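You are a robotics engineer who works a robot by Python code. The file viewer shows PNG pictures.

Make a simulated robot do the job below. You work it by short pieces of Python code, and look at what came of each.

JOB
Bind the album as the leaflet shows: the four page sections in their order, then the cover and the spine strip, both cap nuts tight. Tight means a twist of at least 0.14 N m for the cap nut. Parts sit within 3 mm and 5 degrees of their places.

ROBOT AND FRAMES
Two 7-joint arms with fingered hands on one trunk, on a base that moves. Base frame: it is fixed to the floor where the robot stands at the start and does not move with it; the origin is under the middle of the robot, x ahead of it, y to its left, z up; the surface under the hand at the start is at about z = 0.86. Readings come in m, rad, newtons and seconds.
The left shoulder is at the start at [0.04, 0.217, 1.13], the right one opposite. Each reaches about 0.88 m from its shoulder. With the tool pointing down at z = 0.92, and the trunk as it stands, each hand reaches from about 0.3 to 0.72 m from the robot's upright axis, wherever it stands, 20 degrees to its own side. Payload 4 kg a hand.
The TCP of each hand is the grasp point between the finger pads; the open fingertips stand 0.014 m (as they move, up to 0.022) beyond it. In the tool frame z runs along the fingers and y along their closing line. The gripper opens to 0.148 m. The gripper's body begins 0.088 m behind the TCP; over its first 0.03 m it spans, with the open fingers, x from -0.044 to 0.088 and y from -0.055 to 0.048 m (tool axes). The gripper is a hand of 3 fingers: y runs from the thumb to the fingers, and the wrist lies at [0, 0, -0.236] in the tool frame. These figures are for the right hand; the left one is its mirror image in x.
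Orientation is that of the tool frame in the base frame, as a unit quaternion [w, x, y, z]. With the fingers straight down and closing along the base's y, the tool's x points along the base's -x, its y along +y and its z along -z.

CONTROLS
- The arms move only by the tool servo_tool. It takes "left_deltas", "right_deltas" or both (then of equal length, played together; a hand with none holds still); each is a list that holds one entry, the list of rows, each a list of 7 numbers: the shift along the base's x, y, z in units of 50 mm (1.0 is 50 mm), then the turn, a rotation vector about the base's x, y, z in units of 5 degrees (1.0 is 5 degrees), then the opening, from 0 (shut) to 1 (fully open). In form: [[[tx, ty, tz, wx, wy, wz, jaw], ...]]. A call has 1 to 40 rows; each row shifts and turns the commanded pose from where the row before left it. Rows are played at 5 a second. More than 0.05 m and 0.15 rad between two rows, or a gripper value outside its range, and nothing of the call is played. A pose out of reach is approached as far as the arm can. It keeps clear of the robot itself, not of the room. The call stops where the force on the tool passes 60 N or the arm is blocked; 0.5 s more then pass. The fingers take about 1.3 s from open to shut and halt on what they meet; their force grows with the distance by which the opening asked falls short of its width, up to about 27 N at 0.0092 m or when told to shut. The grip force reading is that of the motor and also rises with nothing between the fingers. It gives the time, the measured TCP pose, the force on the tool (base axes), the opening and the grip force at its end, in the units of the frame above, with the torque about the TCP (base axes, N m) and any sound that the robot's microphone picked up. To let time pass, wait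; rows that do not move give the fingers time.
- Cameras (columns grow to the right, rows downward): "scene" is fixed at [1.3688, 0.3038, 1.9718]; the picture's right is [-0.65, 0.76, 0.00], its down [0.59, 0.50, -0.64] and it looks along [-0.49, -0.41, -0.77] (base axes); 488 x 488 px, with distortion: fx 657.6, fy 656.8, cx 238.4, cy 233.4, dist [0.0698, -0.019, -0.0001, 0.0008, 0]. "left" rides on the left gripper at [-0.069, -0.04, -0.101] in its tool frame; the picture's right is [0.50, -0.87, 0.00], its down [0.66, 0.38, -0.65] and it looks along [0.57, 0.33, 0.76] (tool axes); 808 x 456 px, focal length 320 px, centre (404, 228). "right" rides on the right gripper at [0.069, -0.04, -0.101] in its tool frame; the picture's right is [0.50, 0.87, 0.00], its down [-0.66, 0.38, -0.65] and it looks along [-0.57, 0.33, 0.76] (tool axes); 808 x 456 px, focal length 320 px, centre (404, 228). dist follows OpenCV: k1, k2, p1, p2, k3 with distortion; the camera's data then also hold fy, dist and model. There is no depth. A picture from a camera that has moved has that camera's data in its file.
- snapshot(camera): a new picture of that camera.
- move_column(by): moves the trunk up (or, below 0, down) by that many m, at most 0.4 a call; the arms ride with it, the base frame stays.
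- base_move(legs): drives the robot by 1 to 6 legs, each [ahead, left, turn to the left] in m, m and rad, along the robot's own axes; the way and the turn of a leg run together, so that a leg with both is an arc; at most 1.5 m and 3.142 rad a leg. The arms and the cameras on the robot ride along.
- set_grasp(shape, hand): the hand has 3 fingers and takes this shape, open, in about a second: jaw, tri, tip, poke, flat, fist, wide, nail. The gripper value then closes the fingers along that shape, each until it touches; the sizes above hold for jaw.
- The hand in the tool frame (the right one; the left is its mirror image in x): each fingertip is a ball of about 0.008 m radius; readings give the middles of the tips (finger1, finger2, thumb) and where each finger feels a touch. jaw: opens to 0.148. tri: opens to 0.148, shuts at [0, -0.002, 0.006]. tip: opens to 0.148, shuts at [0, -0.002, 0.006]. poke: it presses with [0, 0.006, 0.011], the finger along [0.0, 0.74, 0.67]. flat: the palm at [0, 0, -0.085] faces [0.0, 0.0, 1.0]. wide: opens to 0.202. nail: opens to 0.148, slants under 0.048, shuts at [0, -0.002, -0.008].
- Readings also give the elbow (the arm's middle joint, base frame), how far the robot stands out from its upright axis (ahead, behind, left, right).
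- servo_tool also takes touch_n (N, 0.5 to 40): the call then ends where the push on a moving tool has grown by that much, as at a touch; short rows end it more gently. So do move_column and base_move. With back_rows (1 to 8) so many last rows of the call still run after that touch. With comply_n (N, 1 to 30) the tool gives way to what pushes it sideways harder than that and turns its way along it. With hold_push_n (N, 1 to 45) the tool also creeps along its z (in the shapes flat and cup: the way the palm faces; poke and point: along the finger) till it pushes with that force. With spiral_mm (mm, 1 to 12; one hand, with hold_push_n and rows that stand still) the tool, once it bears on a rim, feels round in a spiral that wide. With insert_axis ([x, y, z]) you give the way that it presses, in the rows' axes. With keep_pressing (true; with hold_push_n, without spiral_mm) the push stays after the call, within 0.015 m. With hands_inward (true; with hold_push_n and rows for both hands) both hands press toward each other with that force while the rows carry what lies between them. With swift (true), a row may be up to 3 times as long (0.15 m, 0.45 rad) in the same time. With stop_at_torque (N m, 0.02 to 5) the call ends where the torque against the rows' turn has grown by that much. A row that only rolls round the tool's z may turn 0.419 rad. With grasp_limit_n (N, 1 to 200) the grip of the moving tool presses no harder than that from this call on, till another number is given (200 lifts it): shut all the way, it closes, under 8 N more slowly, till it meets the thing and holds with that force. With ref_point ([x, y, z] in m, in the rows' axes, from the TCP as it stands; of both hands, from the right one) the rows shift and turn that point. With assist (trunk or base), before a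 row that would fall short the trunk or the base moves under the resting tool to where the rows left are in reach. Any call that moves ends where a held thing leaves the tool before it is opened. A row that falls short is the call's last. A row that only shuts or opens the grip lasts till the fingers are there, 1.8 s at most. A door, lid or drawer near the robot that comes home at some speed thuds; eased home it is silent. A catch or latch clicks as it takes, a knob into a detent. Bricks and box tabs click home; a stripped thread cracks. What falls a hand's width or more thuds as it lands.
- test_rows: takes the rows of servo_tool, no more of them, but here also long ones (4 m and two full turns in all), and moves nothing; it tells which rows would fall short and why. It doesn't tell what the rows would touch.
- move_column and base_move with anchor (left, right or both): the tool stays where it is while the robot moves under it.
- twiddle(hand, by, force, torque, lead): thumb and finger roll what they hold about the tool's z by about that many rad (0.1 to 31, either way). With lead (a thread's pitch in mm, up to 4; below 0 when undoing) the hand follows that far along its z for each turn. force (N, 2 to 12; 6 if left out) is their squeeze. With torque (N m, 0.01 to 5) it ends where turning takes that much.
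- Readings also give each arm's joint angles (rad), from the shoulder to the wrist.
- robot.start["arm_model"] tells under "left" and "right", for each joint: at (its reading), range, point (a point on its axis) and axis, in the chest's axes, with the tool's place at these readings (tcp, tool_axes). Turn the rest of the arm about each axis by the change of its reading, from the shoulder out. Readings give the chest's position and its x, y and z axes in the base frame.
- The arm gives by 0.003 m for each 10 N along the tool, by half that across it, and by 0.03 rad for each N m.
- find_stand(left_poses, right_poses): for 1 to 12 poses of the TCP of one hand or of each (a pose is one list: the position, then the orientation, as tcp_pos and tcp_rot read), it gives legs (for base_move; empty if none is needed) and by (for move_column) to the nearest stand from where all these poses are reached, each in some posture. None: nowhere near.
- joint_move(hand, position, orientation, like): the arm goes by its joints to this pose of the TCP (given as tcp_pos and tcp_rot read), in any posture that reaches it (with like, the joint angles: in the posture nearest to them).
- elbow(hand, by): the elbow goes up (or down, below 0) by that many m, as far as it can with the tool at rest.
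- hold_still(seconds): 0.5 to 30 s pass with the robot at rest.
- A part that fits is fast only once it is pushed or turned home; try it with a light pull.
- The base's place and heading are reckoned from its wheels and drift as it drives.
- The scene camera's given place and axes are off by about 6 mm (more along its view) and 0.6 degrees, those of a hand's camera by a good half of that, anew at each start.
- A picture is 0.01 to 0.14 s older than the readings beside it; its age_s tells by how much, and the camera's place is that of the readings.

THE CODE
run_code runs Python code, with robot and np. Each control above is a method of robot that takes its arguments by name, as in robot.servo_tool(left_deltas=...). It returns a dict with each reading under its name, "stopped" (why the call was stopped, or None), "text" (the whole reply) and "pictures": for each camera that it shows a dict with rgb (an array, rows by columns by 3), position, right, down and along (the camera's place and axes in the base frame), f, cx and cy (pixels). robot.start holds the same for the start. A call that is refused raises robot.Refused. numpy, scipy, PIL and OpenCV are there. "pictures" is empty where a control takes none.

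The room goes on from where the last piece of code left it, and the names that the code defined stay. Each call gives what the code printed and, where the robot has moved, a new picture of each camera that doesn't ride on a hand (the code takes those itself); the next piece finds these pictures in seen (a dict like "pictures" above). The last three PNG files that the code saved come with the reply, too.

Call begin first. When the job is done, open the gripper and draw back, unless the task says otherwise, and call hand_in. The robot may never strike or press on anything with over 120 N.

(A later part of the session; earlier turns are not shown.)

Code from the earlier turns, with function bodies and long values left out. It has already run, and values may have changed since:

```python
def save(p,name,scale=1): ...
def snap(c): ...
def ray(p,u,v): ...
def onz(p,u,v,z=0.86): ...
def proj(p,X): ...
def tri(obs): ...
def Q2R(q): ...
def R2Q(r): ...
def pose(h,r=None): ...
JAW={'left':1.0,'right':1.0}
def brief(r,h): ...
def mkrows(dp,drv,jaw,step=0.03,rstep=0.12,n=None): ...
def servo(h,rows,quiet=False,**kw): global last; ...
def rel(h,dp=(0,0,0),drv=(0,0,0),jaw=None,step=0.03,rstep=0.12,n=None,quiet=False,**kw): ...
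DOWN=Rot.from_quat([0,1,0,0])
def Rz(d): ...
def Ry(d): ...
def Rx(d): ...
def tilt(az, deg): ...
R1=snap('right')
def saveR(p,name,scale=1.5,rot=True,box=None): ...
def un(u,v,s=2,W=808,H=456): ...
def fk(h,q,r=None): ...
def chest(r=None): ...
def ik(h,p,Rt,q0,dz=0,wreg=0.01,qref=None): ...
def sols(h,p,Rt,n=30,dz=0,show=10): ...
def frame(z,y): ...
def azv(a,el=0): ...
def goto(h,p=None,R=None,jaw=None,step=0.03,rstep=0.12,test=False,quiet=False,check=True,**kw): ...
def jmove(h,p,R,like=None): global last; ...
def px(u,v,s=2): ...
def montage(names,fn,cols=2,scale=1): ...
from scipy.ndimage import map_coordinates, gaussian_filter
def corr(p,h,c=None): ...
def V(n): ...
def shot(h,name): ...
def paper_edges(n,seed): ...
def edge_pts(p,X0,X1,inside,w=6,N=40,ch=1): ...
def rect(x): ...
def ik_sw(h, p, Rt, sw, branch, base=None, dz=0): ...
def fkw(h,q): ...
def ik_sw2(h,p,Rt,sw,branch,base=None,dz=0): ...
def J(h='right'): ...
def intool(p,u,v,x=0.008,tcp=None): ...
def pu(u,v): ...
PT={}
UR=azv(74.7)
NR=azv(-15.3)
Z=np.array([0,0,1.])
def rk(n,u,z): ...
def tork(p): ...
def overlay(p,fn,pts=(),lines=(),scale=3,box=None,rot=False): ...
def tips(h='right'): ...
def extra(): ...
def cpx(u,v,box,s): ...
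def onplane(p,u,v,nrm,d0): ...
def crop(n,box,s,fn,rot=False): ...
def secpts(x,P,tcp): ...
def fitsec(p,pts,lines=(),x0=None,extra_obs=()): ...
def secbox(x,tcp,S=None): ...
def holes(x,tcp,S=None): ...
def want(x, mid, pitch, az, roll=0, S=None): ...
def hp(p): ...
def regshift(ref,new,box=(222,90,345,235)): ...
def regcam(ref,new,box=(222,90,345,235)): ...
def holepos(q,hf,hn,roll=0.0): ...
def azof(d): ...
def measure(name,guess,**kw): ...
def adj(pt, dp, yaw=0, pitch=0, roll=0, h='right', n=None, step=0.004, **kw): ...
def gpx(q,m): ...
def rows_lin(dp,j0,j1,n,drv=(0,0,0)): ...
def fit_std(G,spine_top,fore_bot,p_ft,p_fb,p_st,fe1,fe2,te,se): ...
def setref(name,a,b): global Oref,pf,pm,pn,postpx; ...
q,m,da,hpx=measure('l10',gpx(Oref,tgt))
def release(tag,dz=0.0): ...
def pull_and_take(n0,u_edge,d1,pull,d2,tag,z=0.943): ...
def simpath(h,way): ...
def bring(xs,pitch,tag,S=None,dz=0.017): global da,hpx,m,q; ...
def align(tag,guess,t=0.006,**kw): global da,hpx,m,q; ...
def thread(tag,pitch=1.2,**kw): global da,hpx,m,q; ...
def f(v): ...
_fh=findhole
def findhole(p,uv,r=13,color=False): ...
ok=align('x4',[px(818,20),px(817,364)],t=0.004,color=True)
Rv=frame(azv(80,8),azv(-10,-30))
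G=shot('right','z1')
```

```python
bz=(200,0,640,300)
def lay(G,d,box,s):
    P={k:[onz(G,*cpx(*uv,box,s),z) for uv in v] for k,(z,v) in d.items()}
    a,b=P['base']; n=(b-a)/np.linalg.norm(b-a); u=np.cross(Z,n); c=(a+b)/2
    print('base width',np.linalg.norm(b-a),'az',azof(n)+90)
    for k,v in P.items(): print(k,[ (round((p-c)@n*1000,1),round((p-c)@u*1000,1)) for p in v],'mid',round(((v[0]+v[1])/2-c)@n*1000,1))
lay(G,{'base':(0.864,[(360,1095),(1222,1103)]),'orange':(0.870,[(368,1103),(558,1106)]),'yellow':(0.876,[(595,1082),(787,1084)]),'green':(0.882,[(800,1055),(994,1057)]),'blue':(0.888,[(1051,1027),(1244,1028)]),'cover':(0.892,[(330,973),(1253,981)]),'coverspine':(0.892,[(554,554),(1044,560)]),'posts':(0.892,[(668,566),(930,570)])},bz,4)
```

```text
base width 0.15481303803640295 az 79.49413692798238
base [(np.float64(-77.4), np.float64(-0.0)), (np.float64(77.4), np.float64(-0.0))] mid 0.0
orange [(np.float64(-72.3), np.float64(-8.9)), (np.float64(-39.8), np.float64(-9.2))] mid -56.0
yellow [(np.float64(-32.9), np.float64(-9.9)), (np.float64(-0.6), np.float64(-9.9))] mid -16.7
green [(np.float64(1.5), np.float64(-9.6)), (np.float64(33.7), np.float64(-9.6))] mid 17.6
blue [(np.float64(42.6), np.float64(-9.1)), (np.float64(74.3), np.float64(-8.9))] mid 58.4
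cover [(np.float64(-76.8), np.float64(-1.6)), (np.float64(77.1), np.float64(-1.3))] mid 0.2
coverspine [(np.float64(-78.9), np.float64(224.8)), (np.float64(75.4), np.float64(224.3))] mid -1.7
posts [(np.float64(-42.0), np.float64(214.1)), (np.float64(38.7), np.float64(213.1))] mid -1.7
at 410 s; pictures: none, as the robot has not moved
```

```python
G=V('z1')
ba,bb=[onz(G,*cpx(*uv,bz,4),0.864) for uv in ((360,1095),(1222,1103))]
UA=azv(79.8);NA=azv(79.8-90); FC=(ba+bb)/2; FC[2]=0; print(FC)
def al(n,u,z): return FC+NA*n+UA*u+Z*z
def toal(p): return np.array([(p-FC)@NA,(p-FC)@UA,p[2]])
goto('right',[0.445,-0.54,0.965],Rv)
goto('left',[0.43,-0.25,1.03],Rz(45)*DOWN)
last=robot.set_grasp(shape='poke',hand='left'); print(last['left_fingertips'],last['left_width'])
Rp=Rz(79.8)*DOWN
goto('left',al(0.05,0.05,0.98),Rp); J('left')
G=shot('right','z2'); L=shot('left','z3'); overlay(G,'a.png',tips('left'),scale=2); overlay(L,'b.png',tips('left'),scale=1.5)
```

```text
[ 0.467  -0.4126  0.    ]
right t 411.0 pos [0.4453, -0.5408, 0.9653] q [0.616, -0.597, -0.276, -0.434] F [-0.9, 0.2, 0.8] T [-0.03, -0.03, 0.01] w 0.1478 gf 0.1 stop None
left t 413.2 pos [0.4291, -0.2495, 1.0306] q [0.002, -0.386, 0.923, -0.001] F [0.4, -0.2, -0.9] T [-0.02, 0.02, 0.0] w 0.1476 gf 0.1 stop None
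[[-0.0147, 0.0092, -0.0306], [0.0146, 0.009, -0.0302], [0.0002, 0.001, 0.0063]] 0.0
left t 416.6 pos [0.5235, -0.374, 0.9793] q [-0.004, -0.64, 0.768, -0.001] F [1.0, -0.3, -0.6] T [0.02, -0.02, 0.01] w 0.0 gf 0.0 stop None
[1.854, 0.024, -1.766, 0.929, -1.859, 1.943, -0.37] [0.255, -0.2799, 1.2057] tips [[-0.0154, 0.0089, -0.0322], [0.0171, 0.0087, -0.0335], [0.0003, -0.0001, 0.0059]]
at 417 s; pictures: scene, a.png, b.png
```

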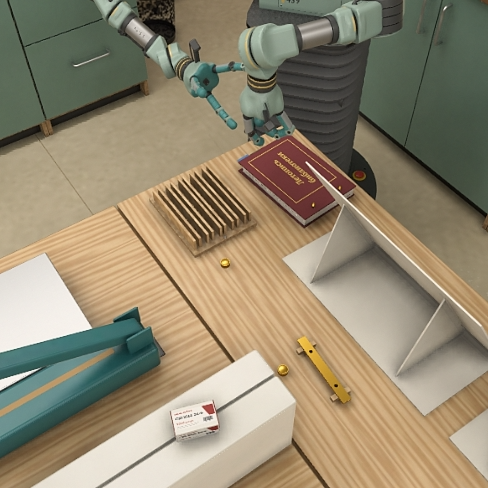

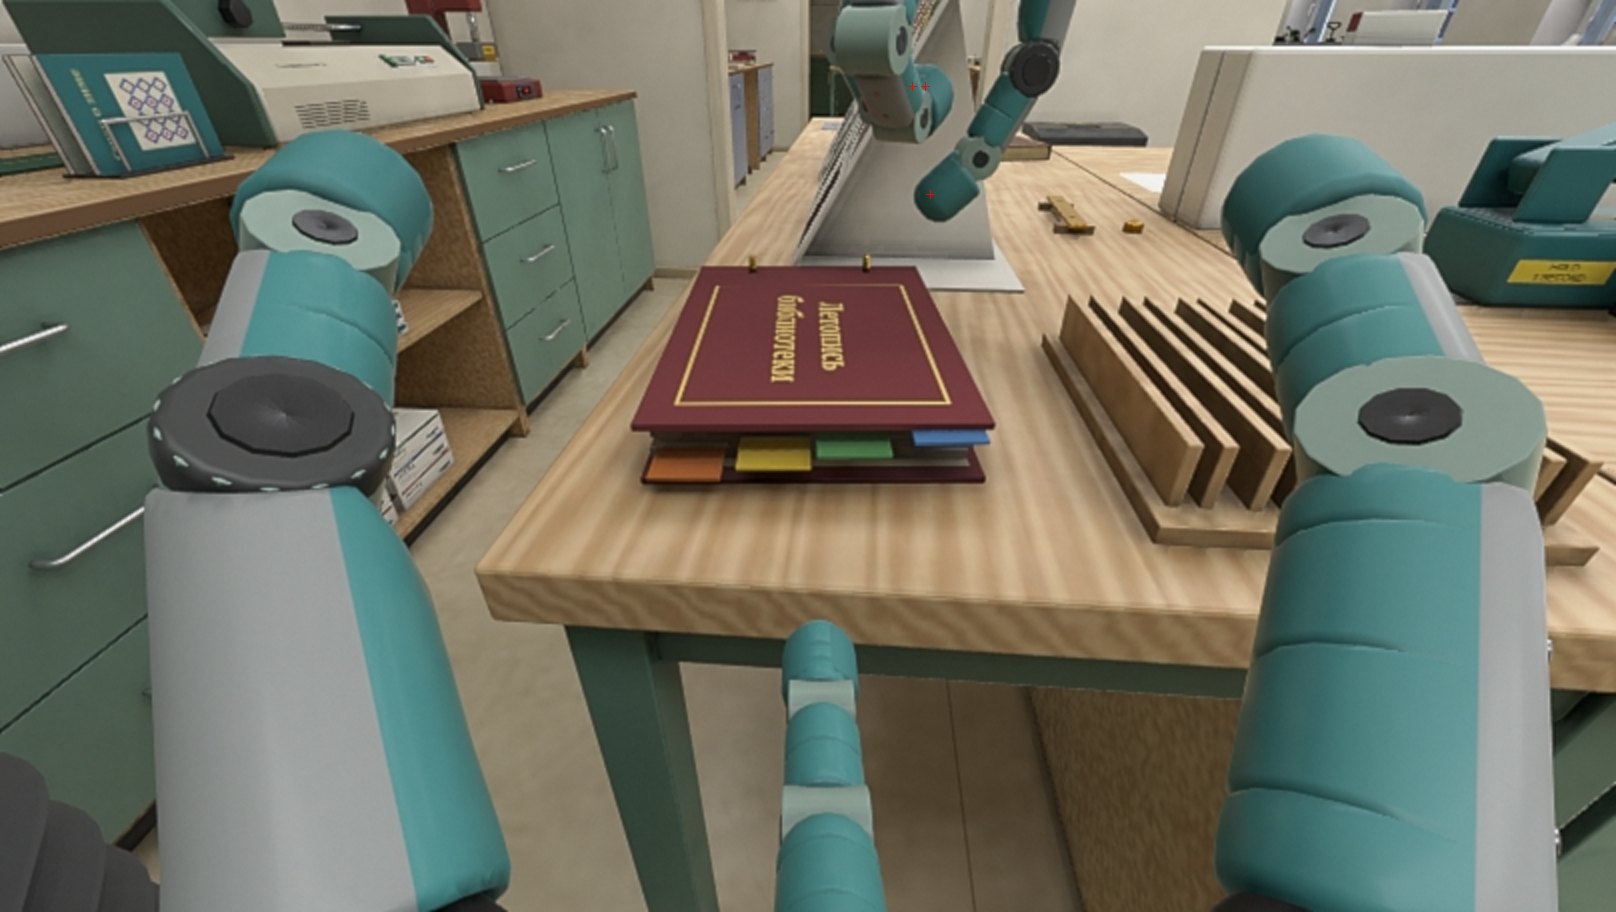

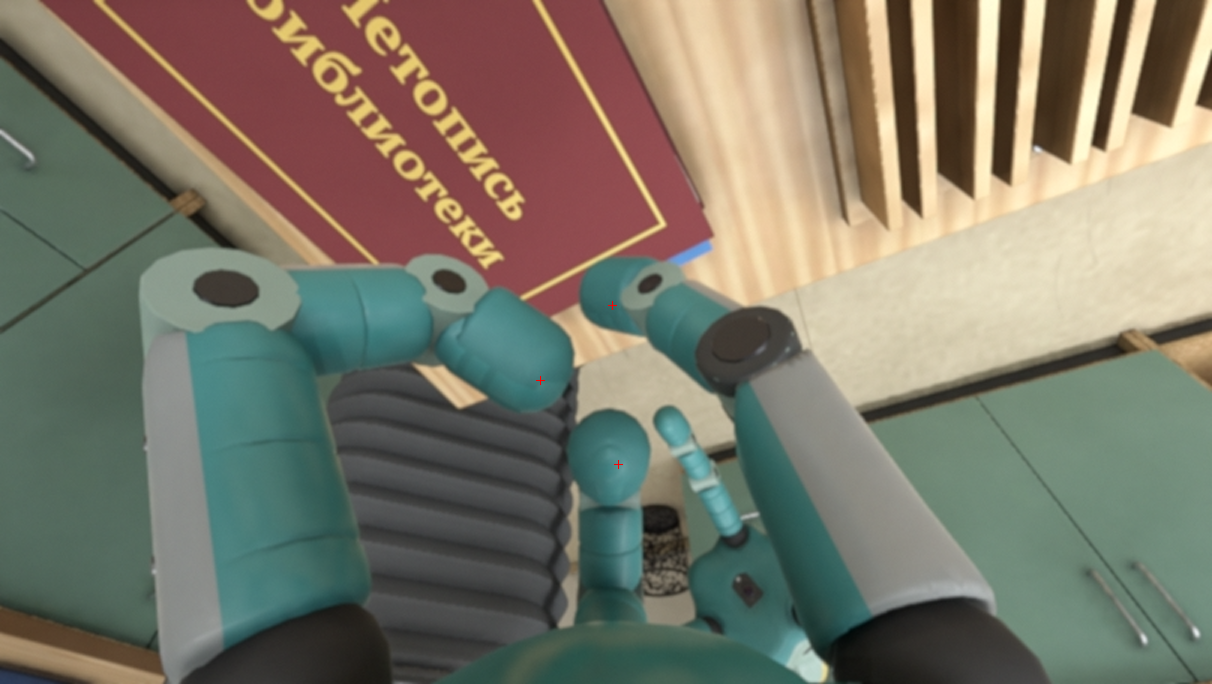

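```python
goto('right',[0.47,-0.52,0.96],Rv)
goto('left',al(0.097,0.027,0.95),Rp)
goto('left',al(0.097,0.027,0.8855),Rp,step=0.008,touch_n=3); print(toal(tips('left')[2])); extra()
G=shot('right','z4'); overlay(G,'a.png',tips('left'),scale=5,box=(280,130,580,300))
goto('left',al(0.086,0.027,0.8855),Rp,step=0.002,touch_n=2); print(toal(tips('left')[2])); extra()
G=shot('right','z5'); overlay(G,'b.png',tips('left'),scale=5,box=(280,130,580,300))
```

```text
right t 417.5 pos [0.4708, -0.5198, 0.9613] q [0.62, -0.591, -0.28, -0.433] F [0.6, 0.7, -0.8] T [-0.02, -0.01, -0.02] w 0.1478 gf 0.0 stop None
left t 418.7 pos [0.5714, -0.401, 0.9506] q [0.0, -0.642, 0.767, 0.0] F [0.4, -0.4, -0.3] T [0.01, -0.01, -0.01] w 0.0 gf 0.0 stop None
left t 422.5 pos [0.5658, -0.4045, 0.8862] q [0.0, -0.642, 0.767, 0.0] F [-0.4, -0.2, 0.6] T [-0.02, 0.0, 0.0] w 0.0 gf 0.0 stop None
[0.0959 0.0251 0.8803]
[]
left t 424.1 pos [0.5539, -0.4002, 0.8857] q [0.0, -0.642, 0.767, 0.0] F [1.2, -1.1, -0.6] T [-0.02, -0.02, -0.01] w 0.0 gf 0.1 stop None
[0.0842 0.0279 0.8802]
['left_touch: [-, -, [0.0008, 0.0058, 0.004]]']
at 424 s; pictures: scene, a.png, b.png
```

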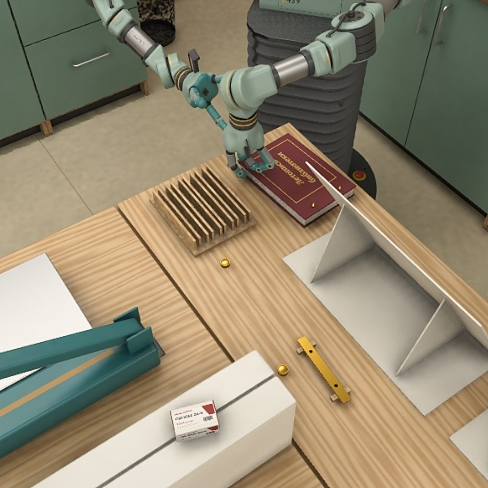

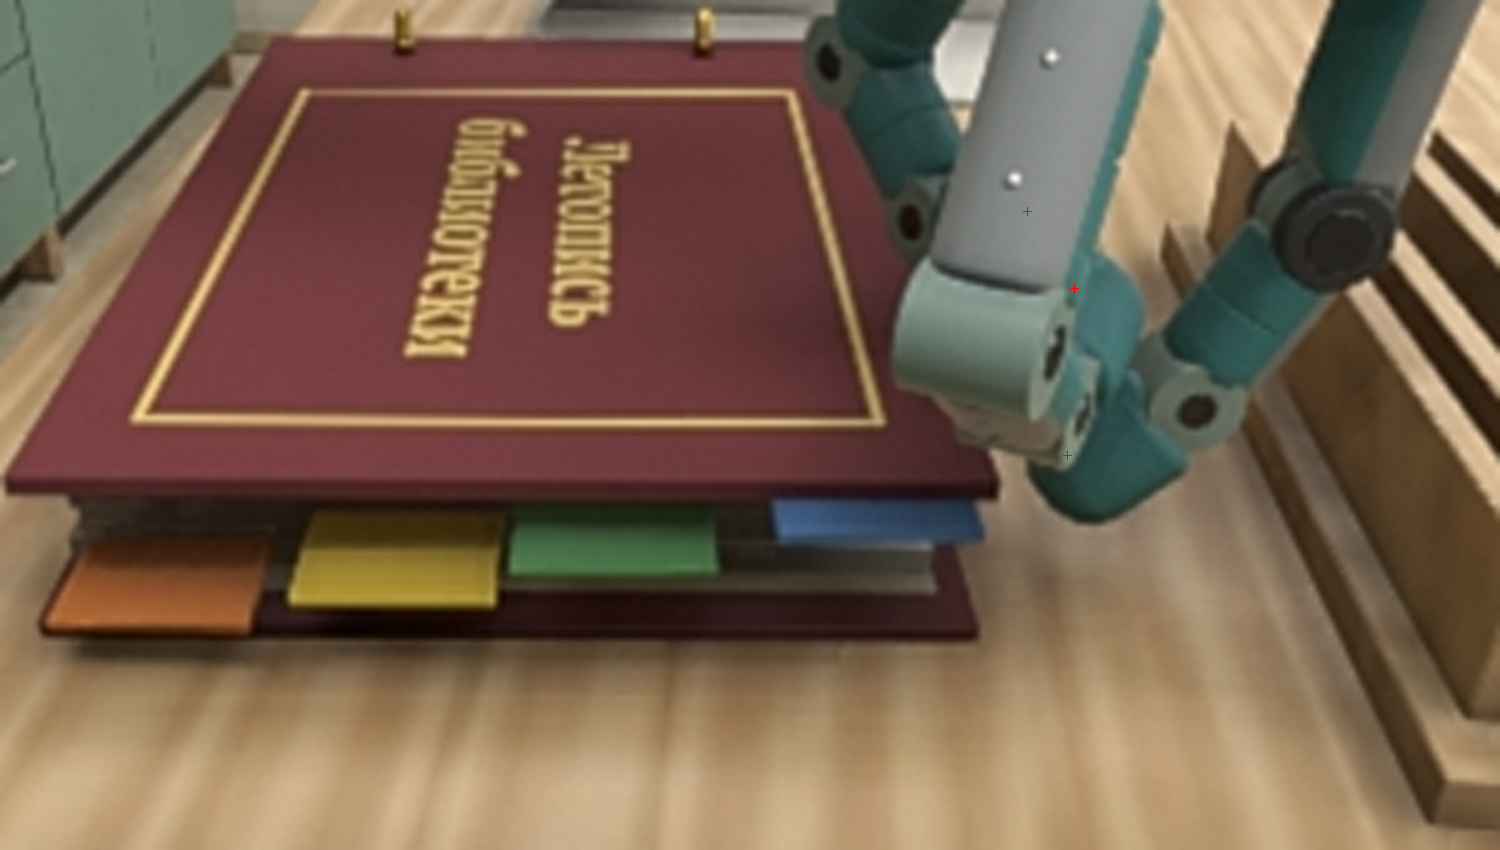

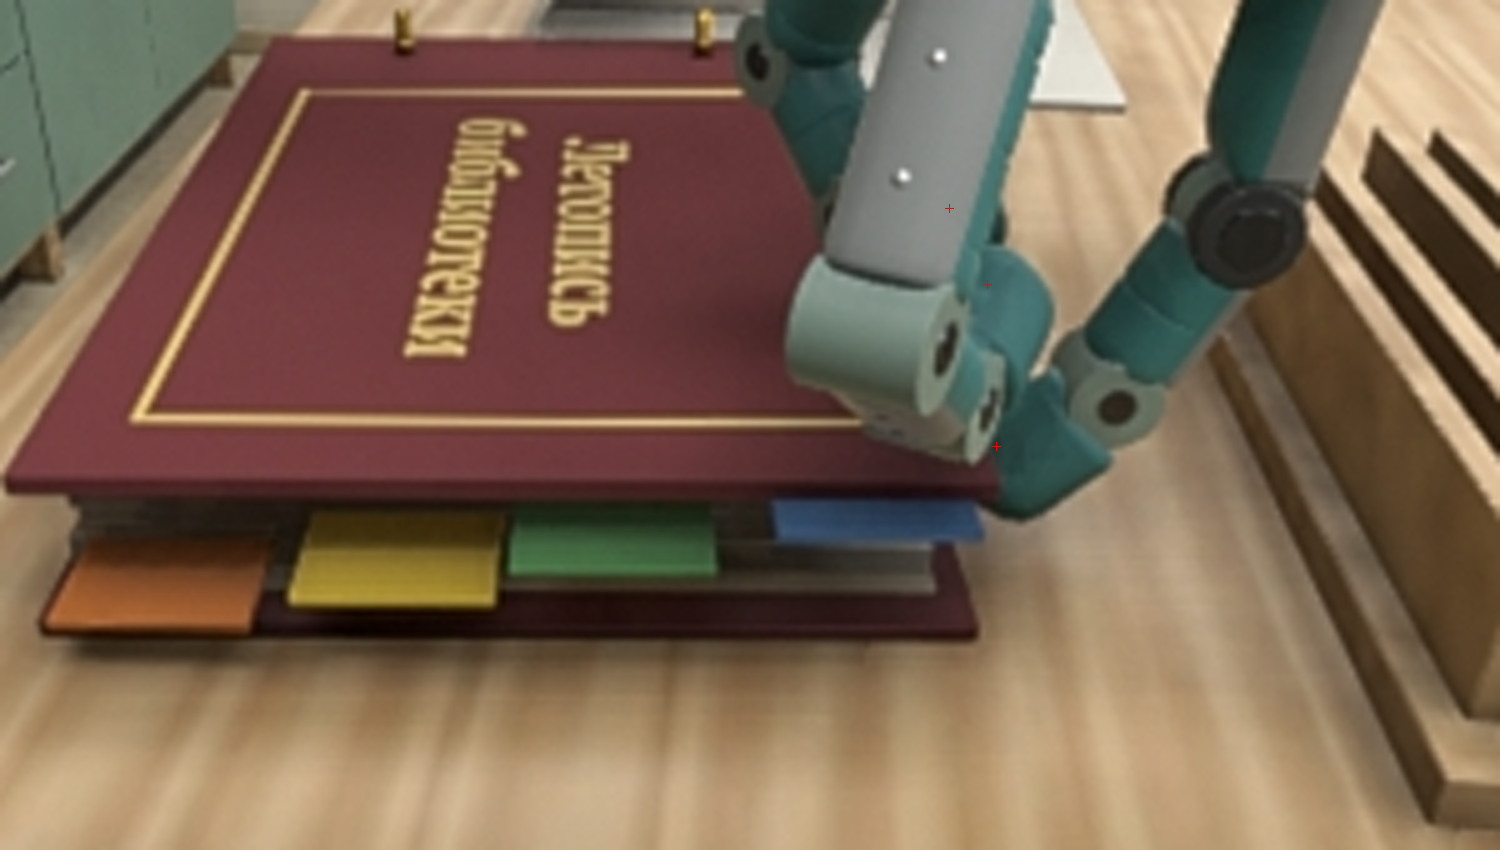

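```python
rel('left',-NA*0.004-Z*0.0005,n=4,touch_n=4); print(toal(tips('left')[2])); extra()
G=shot('right','z6'); overlay(G,'b.png',tips('left'),scale=5,box=(280,130,580,300))
```

```text
left t 425.2 pos [0.5516, -0.3992, 0.8863] q [0.0, -0.642, 0.767, 0.0] F [1.5, 0.0, -0.1] T [0.0, -0.02, -0.02] w 0.0 gf 0.1 stop None
[0.0814 0.0279 0.8807]
['left_touch: [-, -, [0.0005, 0.0064, 0.006]]']
at 425 s; pictures: scene, b.png
```

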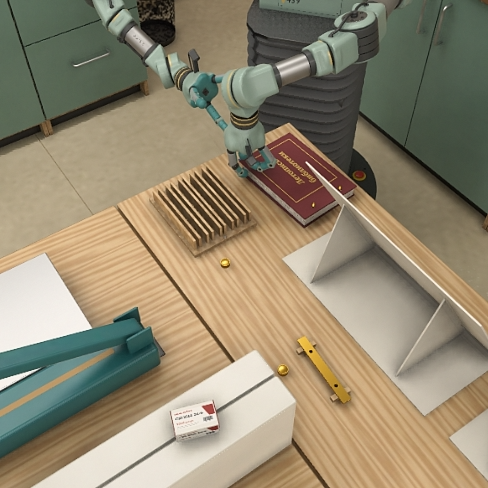

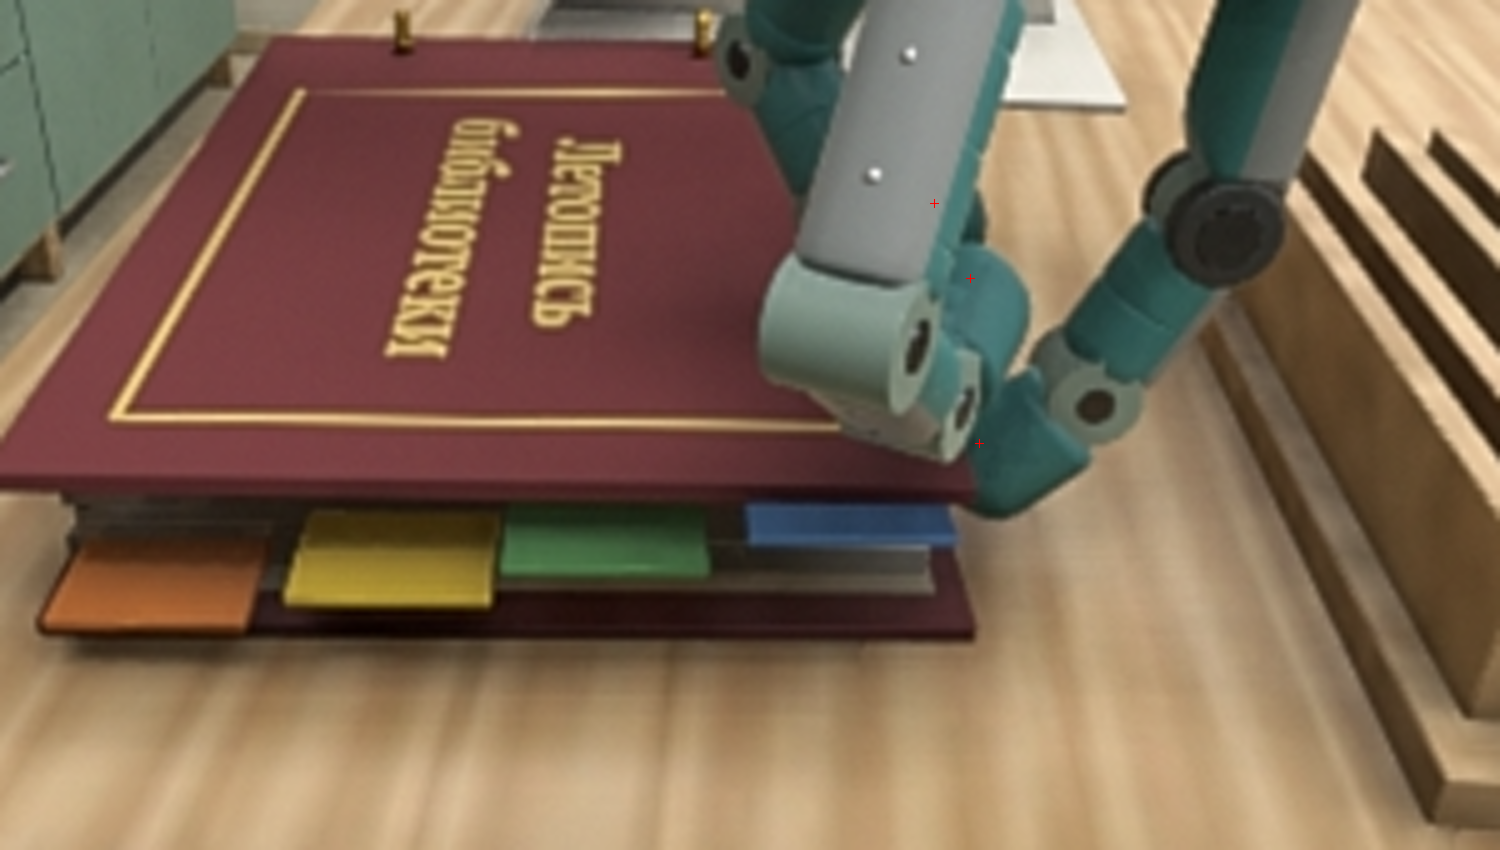

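```python
rel('left',NA*0.012,step=0.004); goto('left',al(0.095,0.027,0.96),Rp)
goto('left',al(0.0,0.04,0.97),Rz(170)*DOWN); J('left')
Rp2=Rz(259.8)*DOWN
goto('left',al(-0.102,0.03,0.96),Rp2); J('left')
goto('left',al(-0.100,0.025,0.8975),Rp2,step=0.008,touch_n=3); print(toal(tips('left')[2])); extra()
goto('left',al(-0.090,0.025,0.8975),Rp2,step=0.002,touch_n=2); print(toal(tips('left')[2])); extra()
bq=(250,130,560,300)
G=shot('right','z7'); overlay(G,'a.png',tips('left'),scale=5,box=bq)
```

```text
left t 426.2 pos [0.562, -0.4016, 0.8863] q [0.0, -0.643, 0.766, 0.0] F [0.1, 0.9, 0.3] T [-0.02, 0.04, 0.0] w 0.0 gf 0.0 stop None
left t 427.4 pos [0.5687, -0.4029, 0.9586] q [-0.001, -0.639, 0.769, 0.001] F [-0.5, 0.0, -0.3] T [0.0, -0.02, -0.02] w 0.0 gf 0.0 stop None
left t 431.3 pos [0.4723, -0.373, 0.9688] q [-0.002, 0.996, -0.084, -0.001] F [-0.2, 0.3, 0.9] T [-0.01, 0.0, 0.02] w 0.0 gf 0.1 stop None
[1.787, 0.197, -1.609, 1.321, -2.032, 1.99, 1.435] [0.2348, -0.2229, 1.1867] tips [[-0.0154, 0.0089, -0.0322], [0.0171, 0.0087, -0.0335], [0.0002, -0.0005, 0.0056]]
left t 434.6 pos [0.3714, -0.3649, 0.9608] q [-0.002, 0.768, 0.641, 0.001] F [0.0, 0.1, -0.2] T [0.03, -0.02, -0.02] w 0.0 gf 0.0 stop None
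[1.553, 0.386, -1.239, 1.812, -2.44, 2.426, 3.032] [0.1985, -0.1645, 1.109] tips [[-0.0154, 0.0089, -0.0322], [0.0171, 0.0087, -0.0335], [0.0002, -0.0005, 0.0056]]
left t 437.6 pos [0.3718, -0.3702, 0.8986] q [0.002, 0.768, 0.64, -0.001] F [0.2, -0.1, -0.1] T [0.01, -0.01, 0.01] w 0.0 gf 0.0 stop None
[-0.1017  0.025   0.893 ]
[]
left t 439.2 pos [0.382, -0.373, 0.8981] q [0.002, 0.768, 0.64, -0.001] F [1.0, 0.2, -0.1] T [0.02, 0.01, 0.0] w 0.0 gf 0.1 stop None
[-0.0911  0.0241  0.8925]
[]
at 439 s; pictures: scene, a.png
```

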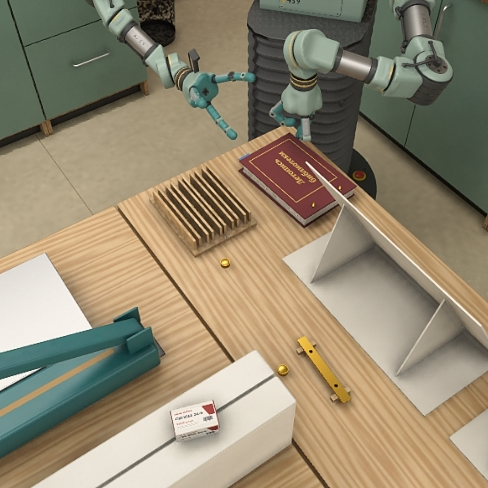

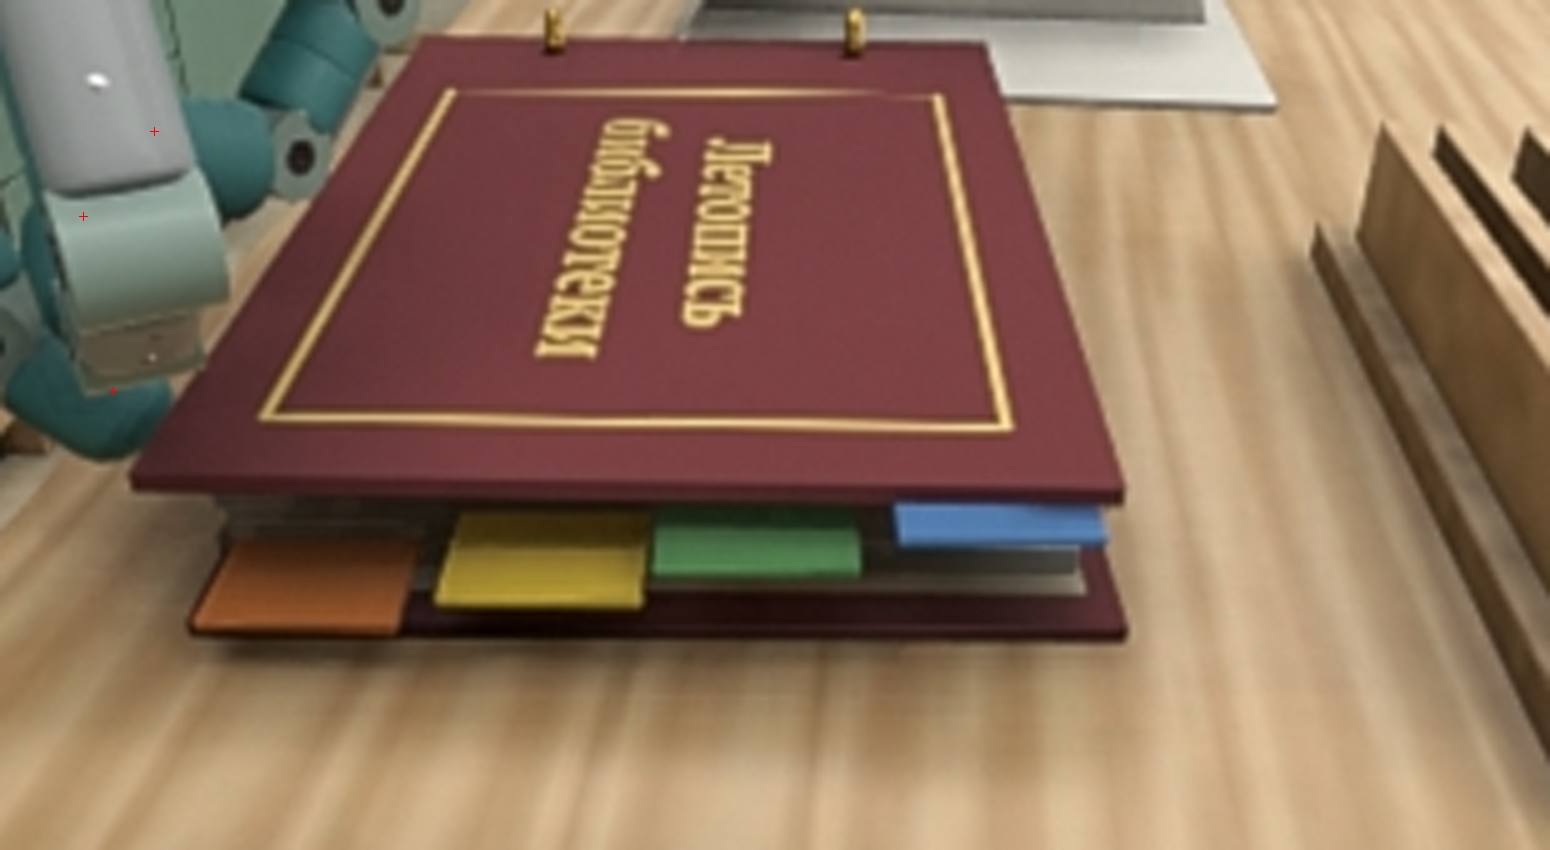

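```python
def cover_x(G):
    g=G['rgb'].astype(float); y=int(130+492/5); row=g[y,460:490,1]; t=(row[:5].mean()+row[-5:].mean())/2
    i=np.argmax(row>t); return 460+i-1+(t-row[i-1])/(row[i]-row[i-1])
x_goal=cover_x(V('z4')); print(x_goal,cover_x(G))
for k in range(6):
    rel('left',NA*0.0015,n=2,touch_n=4,quiet=True)
    G=shot('right','z8'); x=cover_x(G); print(toal(tips('left')[2]),x,last['left_force'])
    if x>x_goal-1.0: break
rel('left',-NA*0.012,step=0.004); goto('left',al(-0.10,0.03,0.97),Rp2)
goto('left',[0.36,-0.26,1.03],Rz(170)*DOWN)
G=shot('right','z9'); overlay(G,'a.png',scale=5,box=bq)
```

```text
478.9166666666667 474.48117647058825
[-0.0882  0.0239  0.8923] 475.75373134328356 [-0.1, 0.1, 0.6]
[-0.0889  0.0256  0.8923] 477.08780487804876 [-0.2, 0.9, 0.2]
[-0.0853  0.0255  0.89  ] 479.25670103092784 [-0.2, -0.2, -0.4]
left t 443.1 pos [0.3758, -0.3719, 0.8961] q [0.002, 0.768, 0.64, -0.001] F [0.9, 0.2, -0.5] T [-0.01, 0.01, 0.02] w 0.0 gf 0.0 stop None
left t 444.2 pos [0.3742, -0.3635, 0.9699] q [-0.004, 0.766, 0.643, -0.001] F [-0.4, 0.0, -1.0] T [0.01, 0.03, -0.01] w 0.0 gf 0.1 stop None
left t 447.5 pos [0.3589, -0.2615, 1.0308] q [0.001, 0.996, -0.086, 0.0] F [0.4, 0.0, 0.0] T [0.0, 0.02, 0.05] w 0.0 gf 0.0 stop None
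at 448 s; pictures: scene, a.png
```

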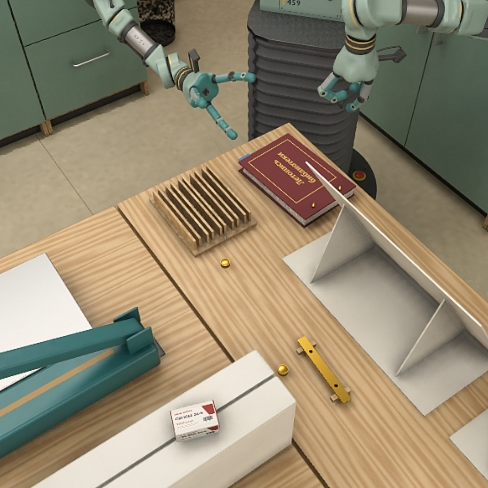

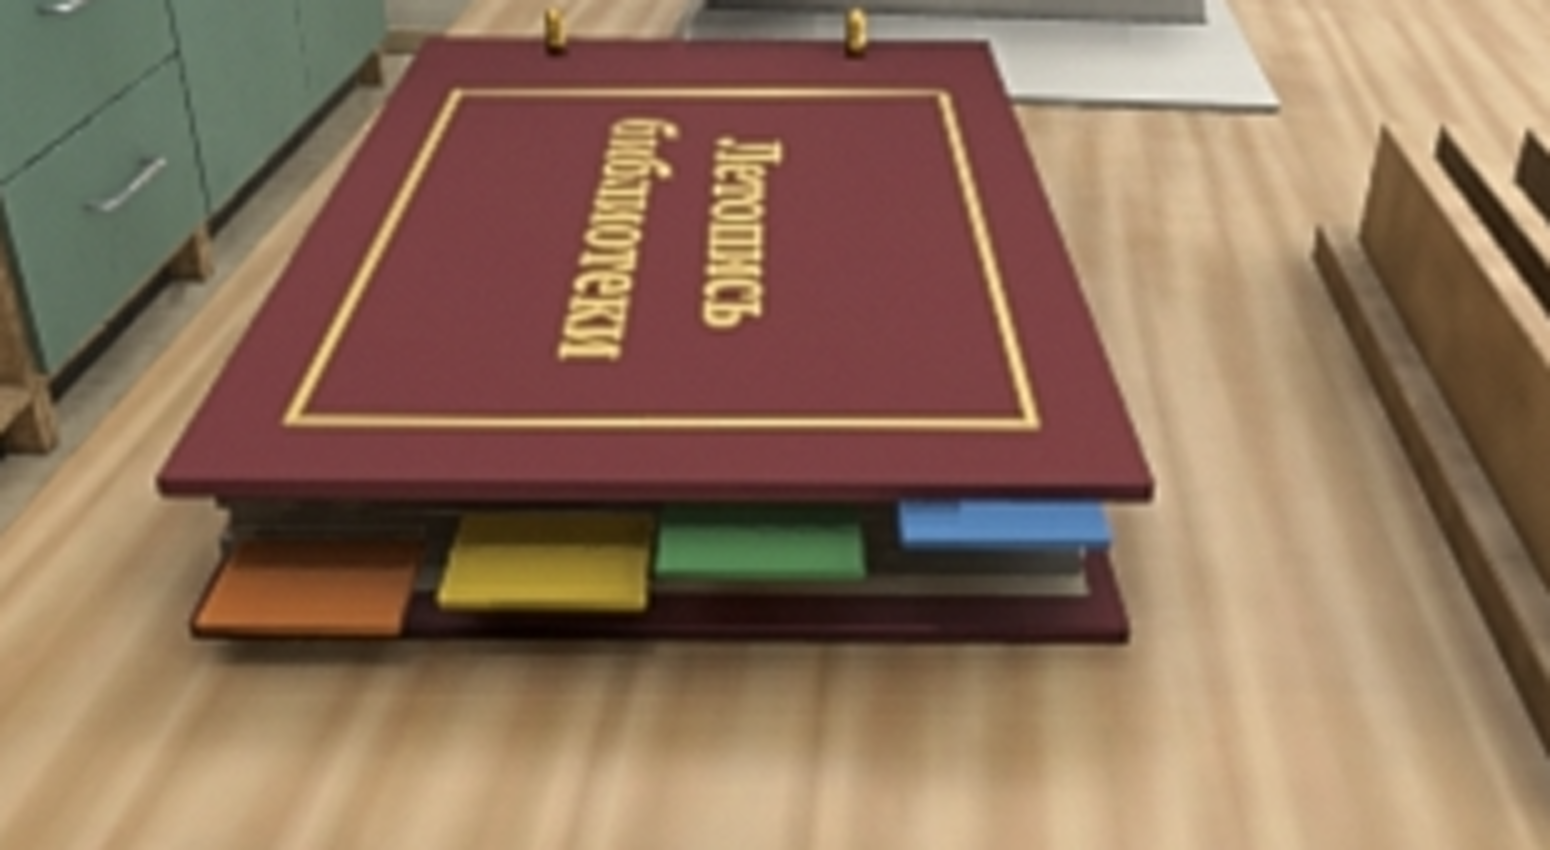

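```python
last=robot.set_grasp(shape='jaw',hand='left'); JAW['left']=1.0
goto('right',[0.50,-0.70,1.05],frame(azv(70,0),azv(-20,-30))); J()
goto('left',[0.40,-0.35,1.05],Rz(60)*DOWN); J('left'); shot('left','c1')
goto('left',[0.40,-0.45,0.98],Rz(50)*DOWN); J('left'); shot('left','c2')
montage(['c1','c2'],'a.png',cols=1,scale=1.5)
```

```text
right t 451.1 pos [0.5004, -0.7015, 1.0507] q [-0.539, 0.667, 0.242, 0.454] F [0.0, 0.0, 0.0] T [0.01, 0.0, 0.01] w 0.1478 gf 0.1 stop None
[1.628, 1.705, -1.836, 2.285, -2.562, -0.279, -0.079] [0.2485, -1.1431, 1.1005] tips [[0.0705, 0.0406, 0.0059], [-0.0708, 0.0402, 0.0061], [-0.0003, -0.082, 0.0058]]
left t 455.0 pos [0.4018, -0.3498, 1.0501] q [-0.002, -0.5, 0.866, 0.003] F [-0.8, 0.5, -0.1] T [0.01, -0.02, -0.01] w 0.148 gf 0.0 stop None
[1.997, 0.363, -1.648, 1.546, -1.857, 2.039, -0.457] [0.176, -0.1836, 1.2551] tips [[-0.0708, 0.0409, 0.0049], [0.0709, 0.0406, 0.0055], [0.0, -0.0821, 0.0065]]
left t 456.5 pos [0.3959, -0.4506, 0.9832] q [-0.001, -0.422, 0.907, -0.002] F [-0.5, 0.2, 0.8] T [-0.03, 0.04, 0.02] w 0.148 gf 0.0 stop None
[1.847, 0.199, -1.58, 1.681, -1.918, 1.925, -0.276] [0.2293, -0.2239, 1.2067] tips [[-0.0708, 0.0409, 0.0049], [0.0709, 0.0406, 0.0055], [0.0, -0.0821, 0.0065]]
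at 457 s; pictures: scene, a.png
```

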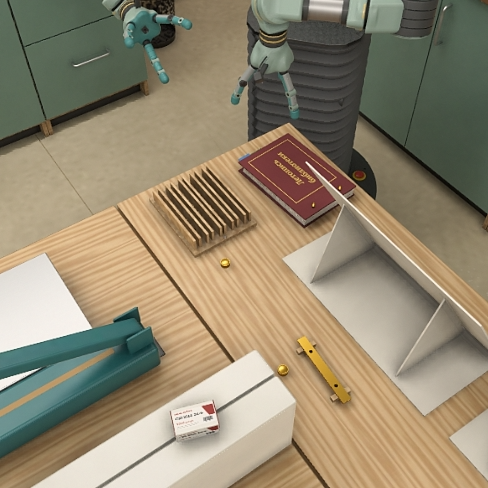

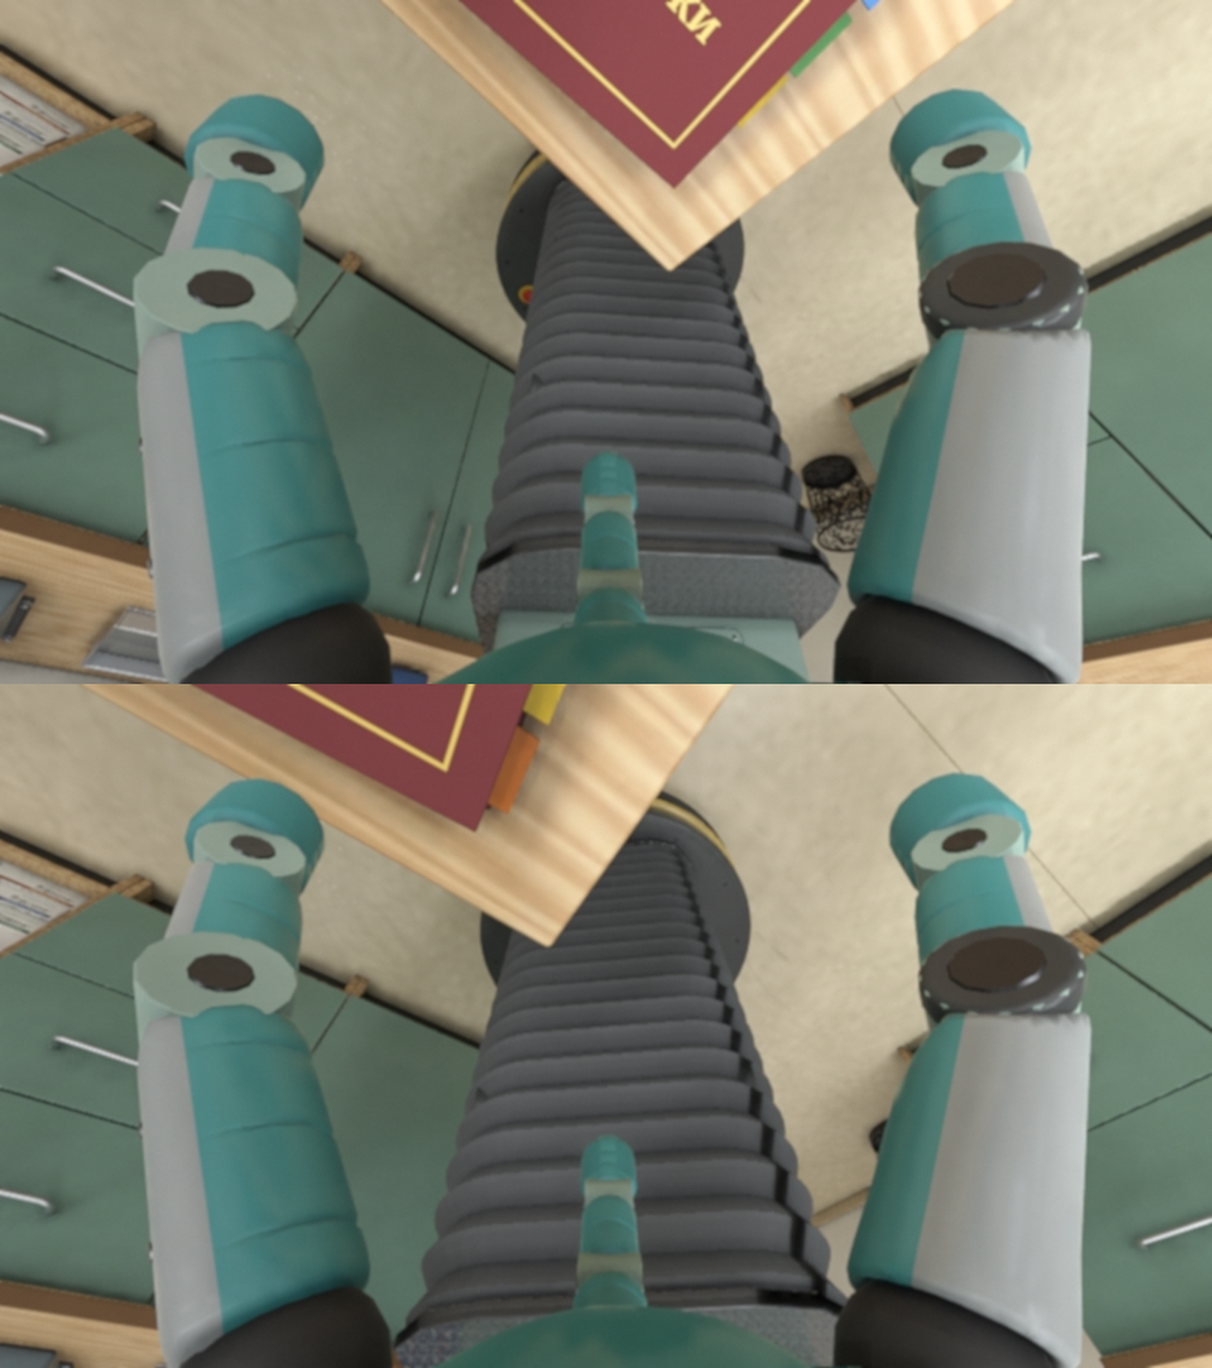

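```python
C1,C2=V('c1'),V('c2'); c,C=chest()
for n,o in {'front L':[(C1,*px(512,548,1.5)),(C2,*px(428,1322-684,1.5))],'front R':[(C1,*px(808,556,1.5)),(C2,*px(803,1302-684,1.5))],'nick':[(C1,*px(536,380,1.5)),(C2,*px(480,1094-684,1.5))]}.items():
    X,e=tri(o); print(n,C.T@(X-c),X[2],e)
print('far leg',tork(onz(corr(R1,'right'),*un(402,727),0.0)))
K=V('z1')
print('strip near end',tork(onz(K,*cpx(1393,468,bz,4),0.872)),'far end',tork(onz(K,*cpx(1335,405,bz,4),0.872)),'nut2',tork(onz(K,*cpx(1510,470,bz,4),0.867)),'partition',tork(onz(K,*cpx(1562,443,bz,4),0.86)))
S=snap('scene'); 
off=PT['nut1']-onz(S,563/2.5,658/2.5,0.866); print('scene offset',off)
for n,(u,v,z) in dict(nut2=(707,925,0.866),h1=(777,878,0.872),h2=(840,964,0.872)).items(): print(n,tork(onz(S,u/2.5,v/2.5,z)+off))
```

```text
front L [ 0.1891  0.1255 -0.1348] 0.9727836127667643 [0.0015, 0.0015]
front R [ 0.2094 -0.1068 -0.1277] 0.9794113962616311 [0.0007, 0.0007]
nick [ 0.1869  0.1273 -0.3267] 0.7809342996520531 [0.0009, 0.0009]
far leg [0.4828 1.3635 0.    ]
strip near end [0.7909 0.1767 0.872 ] far end [0.7996 0.3168 0.872 ] nut2 [0.8535 0.2017 0.867 ] partition [0.9164 0.2963 0.86  ]
scene offset [ 0.0219 -0.0098  0.0001]
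nut2 [0.8626 0.2127 0.8661]
h1 [0.7975 0.2136 0.8721]
h2 [0.804  0.2944 0.8721]
at 457 s; pictures: none, as the robot has not moved
```

```python
goto('left',[0.33,-0.28,1.08],Rz(40)*DOWN)
last=robot.move_column(by=0.19); print(last['chest position'],last['trunk travel left (down, up)']); J()
pT=[0.47,-0.66,1.20]
o=sols('right',pT,Rz(25)*DOWN,n=20,show=4)
qt=o[0][0]; q0=np.array(last['right_joint angles'])
for t in np.linspace(0,1,7):
    p,Rr,oo=fkw('right',q0+(qt-q0)*t); print(round(t,2),p,Rr.apply([0,0,1]),oo[3])
```

```text
left t 458.5 pos [0.3352, -0.2809, 1.0752] q [-0.001, -0.343, 0.939, -0.001] F [0.0, 0.7, -0.3] T [0.01, 0.02, 0.01] w 0.148 gf 0.0 stop None
[-0.0116, -0.622, 1.2993] [-0.469, 0.037]
[1.634, 1.707, -1.845, 2.285, -2.562, -0.281, -0.08] [0.2479, -1.1444, 1.2914] tips [[0.0705, 0.0406, 0.0059], [-0.0708, 0.0402, 0.0061], [-0.0003, -0.082, 0.0058]]
[ 2.    0.86 -1.7   1.98 -1.91  2.02  2.01] elbow [ 0.44 -0.94  1.41] margin 0.53
[ 1.98  0.87 -1.67  1.98  2.58 -2.04  0.23] elbow [ 0.44 -0.94  1.4 ] margin 0.28
[-0.58  2.55  0.58  1.98 -1.26  1.29  2.02] elbow [ 0.37 -0.89  1.55] margin 0.02
0.0 [ 0.4961 -0.702   1.2434] [ 0.3454  0.9384 -0.0034] [ 0.2473 -1.1419  1.2909]
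0.17 [ 0.561  -0.6847  1.2293] [ 0.4957  0.8535 -0.1607] [ 0.2939 -1.1195  1.2968]
0.33 [ 0.5988 -0.6699  1.2082] [ 0.5604  0.7415 -0.369 ] [ 0.336  -1.0911  1.3089]
0.5 [ 0.6064 -0.6583  1.187 ] [ 0.5307  0.6033 -0.5952] [ 0.3723 -1.0577  1.3265]
0.67 [ 0.5843 -0.6519  1.1737] [ 0.4125  0.4348 -0.8005] [ 0.4016 -1.02    1.3492]
0.83 [ 0.5365 -0.6525  1.176 ] [ 0.2254  0.2324 -0.9462] [ 0.4231 -0.979   1.3757]
1.0 [ 0.47 -0.66  1.2 ] [-0.  0. -1.] [ 0.436  -0.9356  1.4051]
at 461 s; pictures: scene
```

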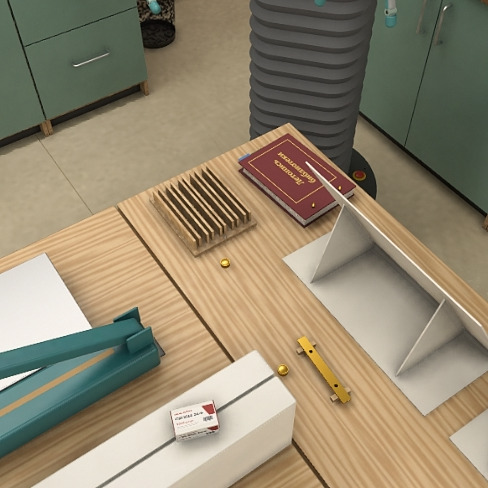

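```python
jmove('right',pT,Rz(25)*DOWN,like=qt)
def leafdist(P):
    # distance of points to the slanted leaflet panel
    P=np.atleast_2d(P); n,u,z=P@NR,P@UR,P[:,2]
    a=np.array([0.517,0.86]);b=np.array([0.646,1.13]);d=b-a
    t=np.clip((np.c_[n,z]-a)@d/(d@d),0,1); q=a+t[:,None]*d
    du=np.maximum(0,np.maximum(-u,u-0.85))
    return np.sqrt((n-q[:,0])**2+(z-q[:,1])**2+du**2)
def armclear(h,q,c=None,C=None):
    if c is None: c,C=chest()
    p,Rm,o=fk(h,q); o=(C@o.T).T+c; p=C@p+c
    seg=lambda a,b:a+np.linspace(0,1,15)[:,None]*(b-a)
    return np.round([leafdist(seg(o[1],o[3])).min(),leafdist(seg(o[3],o[5])).min(),leafdist(seg(o[5],p)).min()],3)
def at_stand(bn,bu,hd,zc):
    b=rk(bn,bu,0); return {'chest position':[b[0],b[1],zc],'chest axes':Rz(hd).as_matrix().T.tolist()}
keep=last
for st in (at_stand(0.168,0.10,-70,1.30),at_stand(0.168,0.16,-70,1.25)):
  last=dict(keep); last.update(st)
  for name,p,yaw in (('strip',rk(0.80,0.254,0.875),77),('strip',rk(0.80,0.254,0.875),-103),('nut2',rk(0.86,0.21,0.87),-103),('nut2',rk(0.86,0.21,0.87),180),('nut1',rk(0.8126,-0.055,0.87),-10),('posts',rk(0.5427,-0.06,0.9),-10),('posts',rk(0.5427,-0.06,0.9),170)):
    q,e,el,mg=ik('left',p,Rz(yaw)*DOWN,np.array([1.7,0.5,-1.9,1.4,-1.7,1.7,np.clip(np.radians((yaw+70+180)%360-180)-1.0,-2.8,2.8)]),wreg=0.01)
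    print(name,yaw,np.round(q,2),'err %.3f'%e,np.round(tork(el),2),armclear('left',q))
last=keep
```

```text
right t 465.9 pos [0.4695, -0.6596, 1.2002] q [-0.002, -0.216, 0.976, -0.001] F [-0.2, -0.3, 0.1] T [0.0, -0.01, 0.01] w 0.1478 gf 0.0 stop None
[1.988, 0.869, -1.674, 2.005, -1.922, 2.035, 2.026] [0.4354, -0.937, 1.4097]
strip 77 [ 1.45  1.67 -2.13  1.69 -1.94  1.05  0.76] err 0.000 [0.66 0.42 1.29] [0.156 0.107 0.155]
strip -103 [ 1.45  1.67 -2.13  1.69 -1.94  1.05 -2.39] err 0.000 [0.66 0.42 1.29] [0.156 0.107 0.155]
nut2 -103 [ 1.43  1.47 -2.12  1.42 -1.75  1.05 -2.52] err 0.000 [0.7  0.36 1.28] [0.15  0.137 0.215]
nut2 180 [ 1.7   1.46 -2.55  1.7  -2.32  0.83 -2.98] err 0.332 [0.7  0.36 1.28] [0.155 0.105 0.147]
nut1 -10 [ 1.42  0.94 -2.01  1.32 -1.84  1.19 -0.47] err 0.000 [0.73 0.17 1.25] [0.133 0.133 0.177]
posts -10 [ 1.39  0.82 -1.98  2.21 -2.43  1.46  0.54] err 0.000 [0.72 0.13 1.24] [0.122 0.057 0.06 ]
posts 170 [ 1.43  0.81 -2.04  2.21 -2.4   1.41 -2.56] err 0.000 [0.72 0.12 1.25] [0.13  0.061 0.06 ]
strip 77 [ 1.54  1.63 -2.01  1.79 -2.05  1.31  0.81] err 0.000 [0.67 0.47 1.24] [0.108 0.093 0.155]
strip -103 [ 1.54  1.63 -2.01  1.79 -2.05  1.31 -2.33] err 0.000 [0.67 0.47 1.24] [0.108 0.093 0.155]
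nut2 -103 [ 1.57  1.43 -2.07  1.49 -1.88  1.27 -2.45] err 0.000 [0.7  0.4  1.24] [0.108 0.118 0.215]
nut2 180 [ 1.87  1.39 -2.55  1.79 -2.31  1.04 -2.98] err 0.354 [0.71 0.39 1.25] [0.121 0.103 0.145]
nut1 -10 [ 1.51  0.82 -1.99  1.22 -1.82  1.32 -0.52] err 0.000 [0.72 0.18 1.22] [0.099 0.119 0.177]
posts -10 [ 1.53  0.71 -1.93  2.1  -2.23  1.49  0.48] err 0.000 [0.71 0.14 1.23] [0.103 0.054 0.06 ]
posts 170 [ 1.57  0.7  -1.99  2.1  -2.2   1.44 -2.64] err 0.000 [0.71 0.14 1.24] [0.111 0.058 0.06 ]
at 466 s; pictures: scene
```

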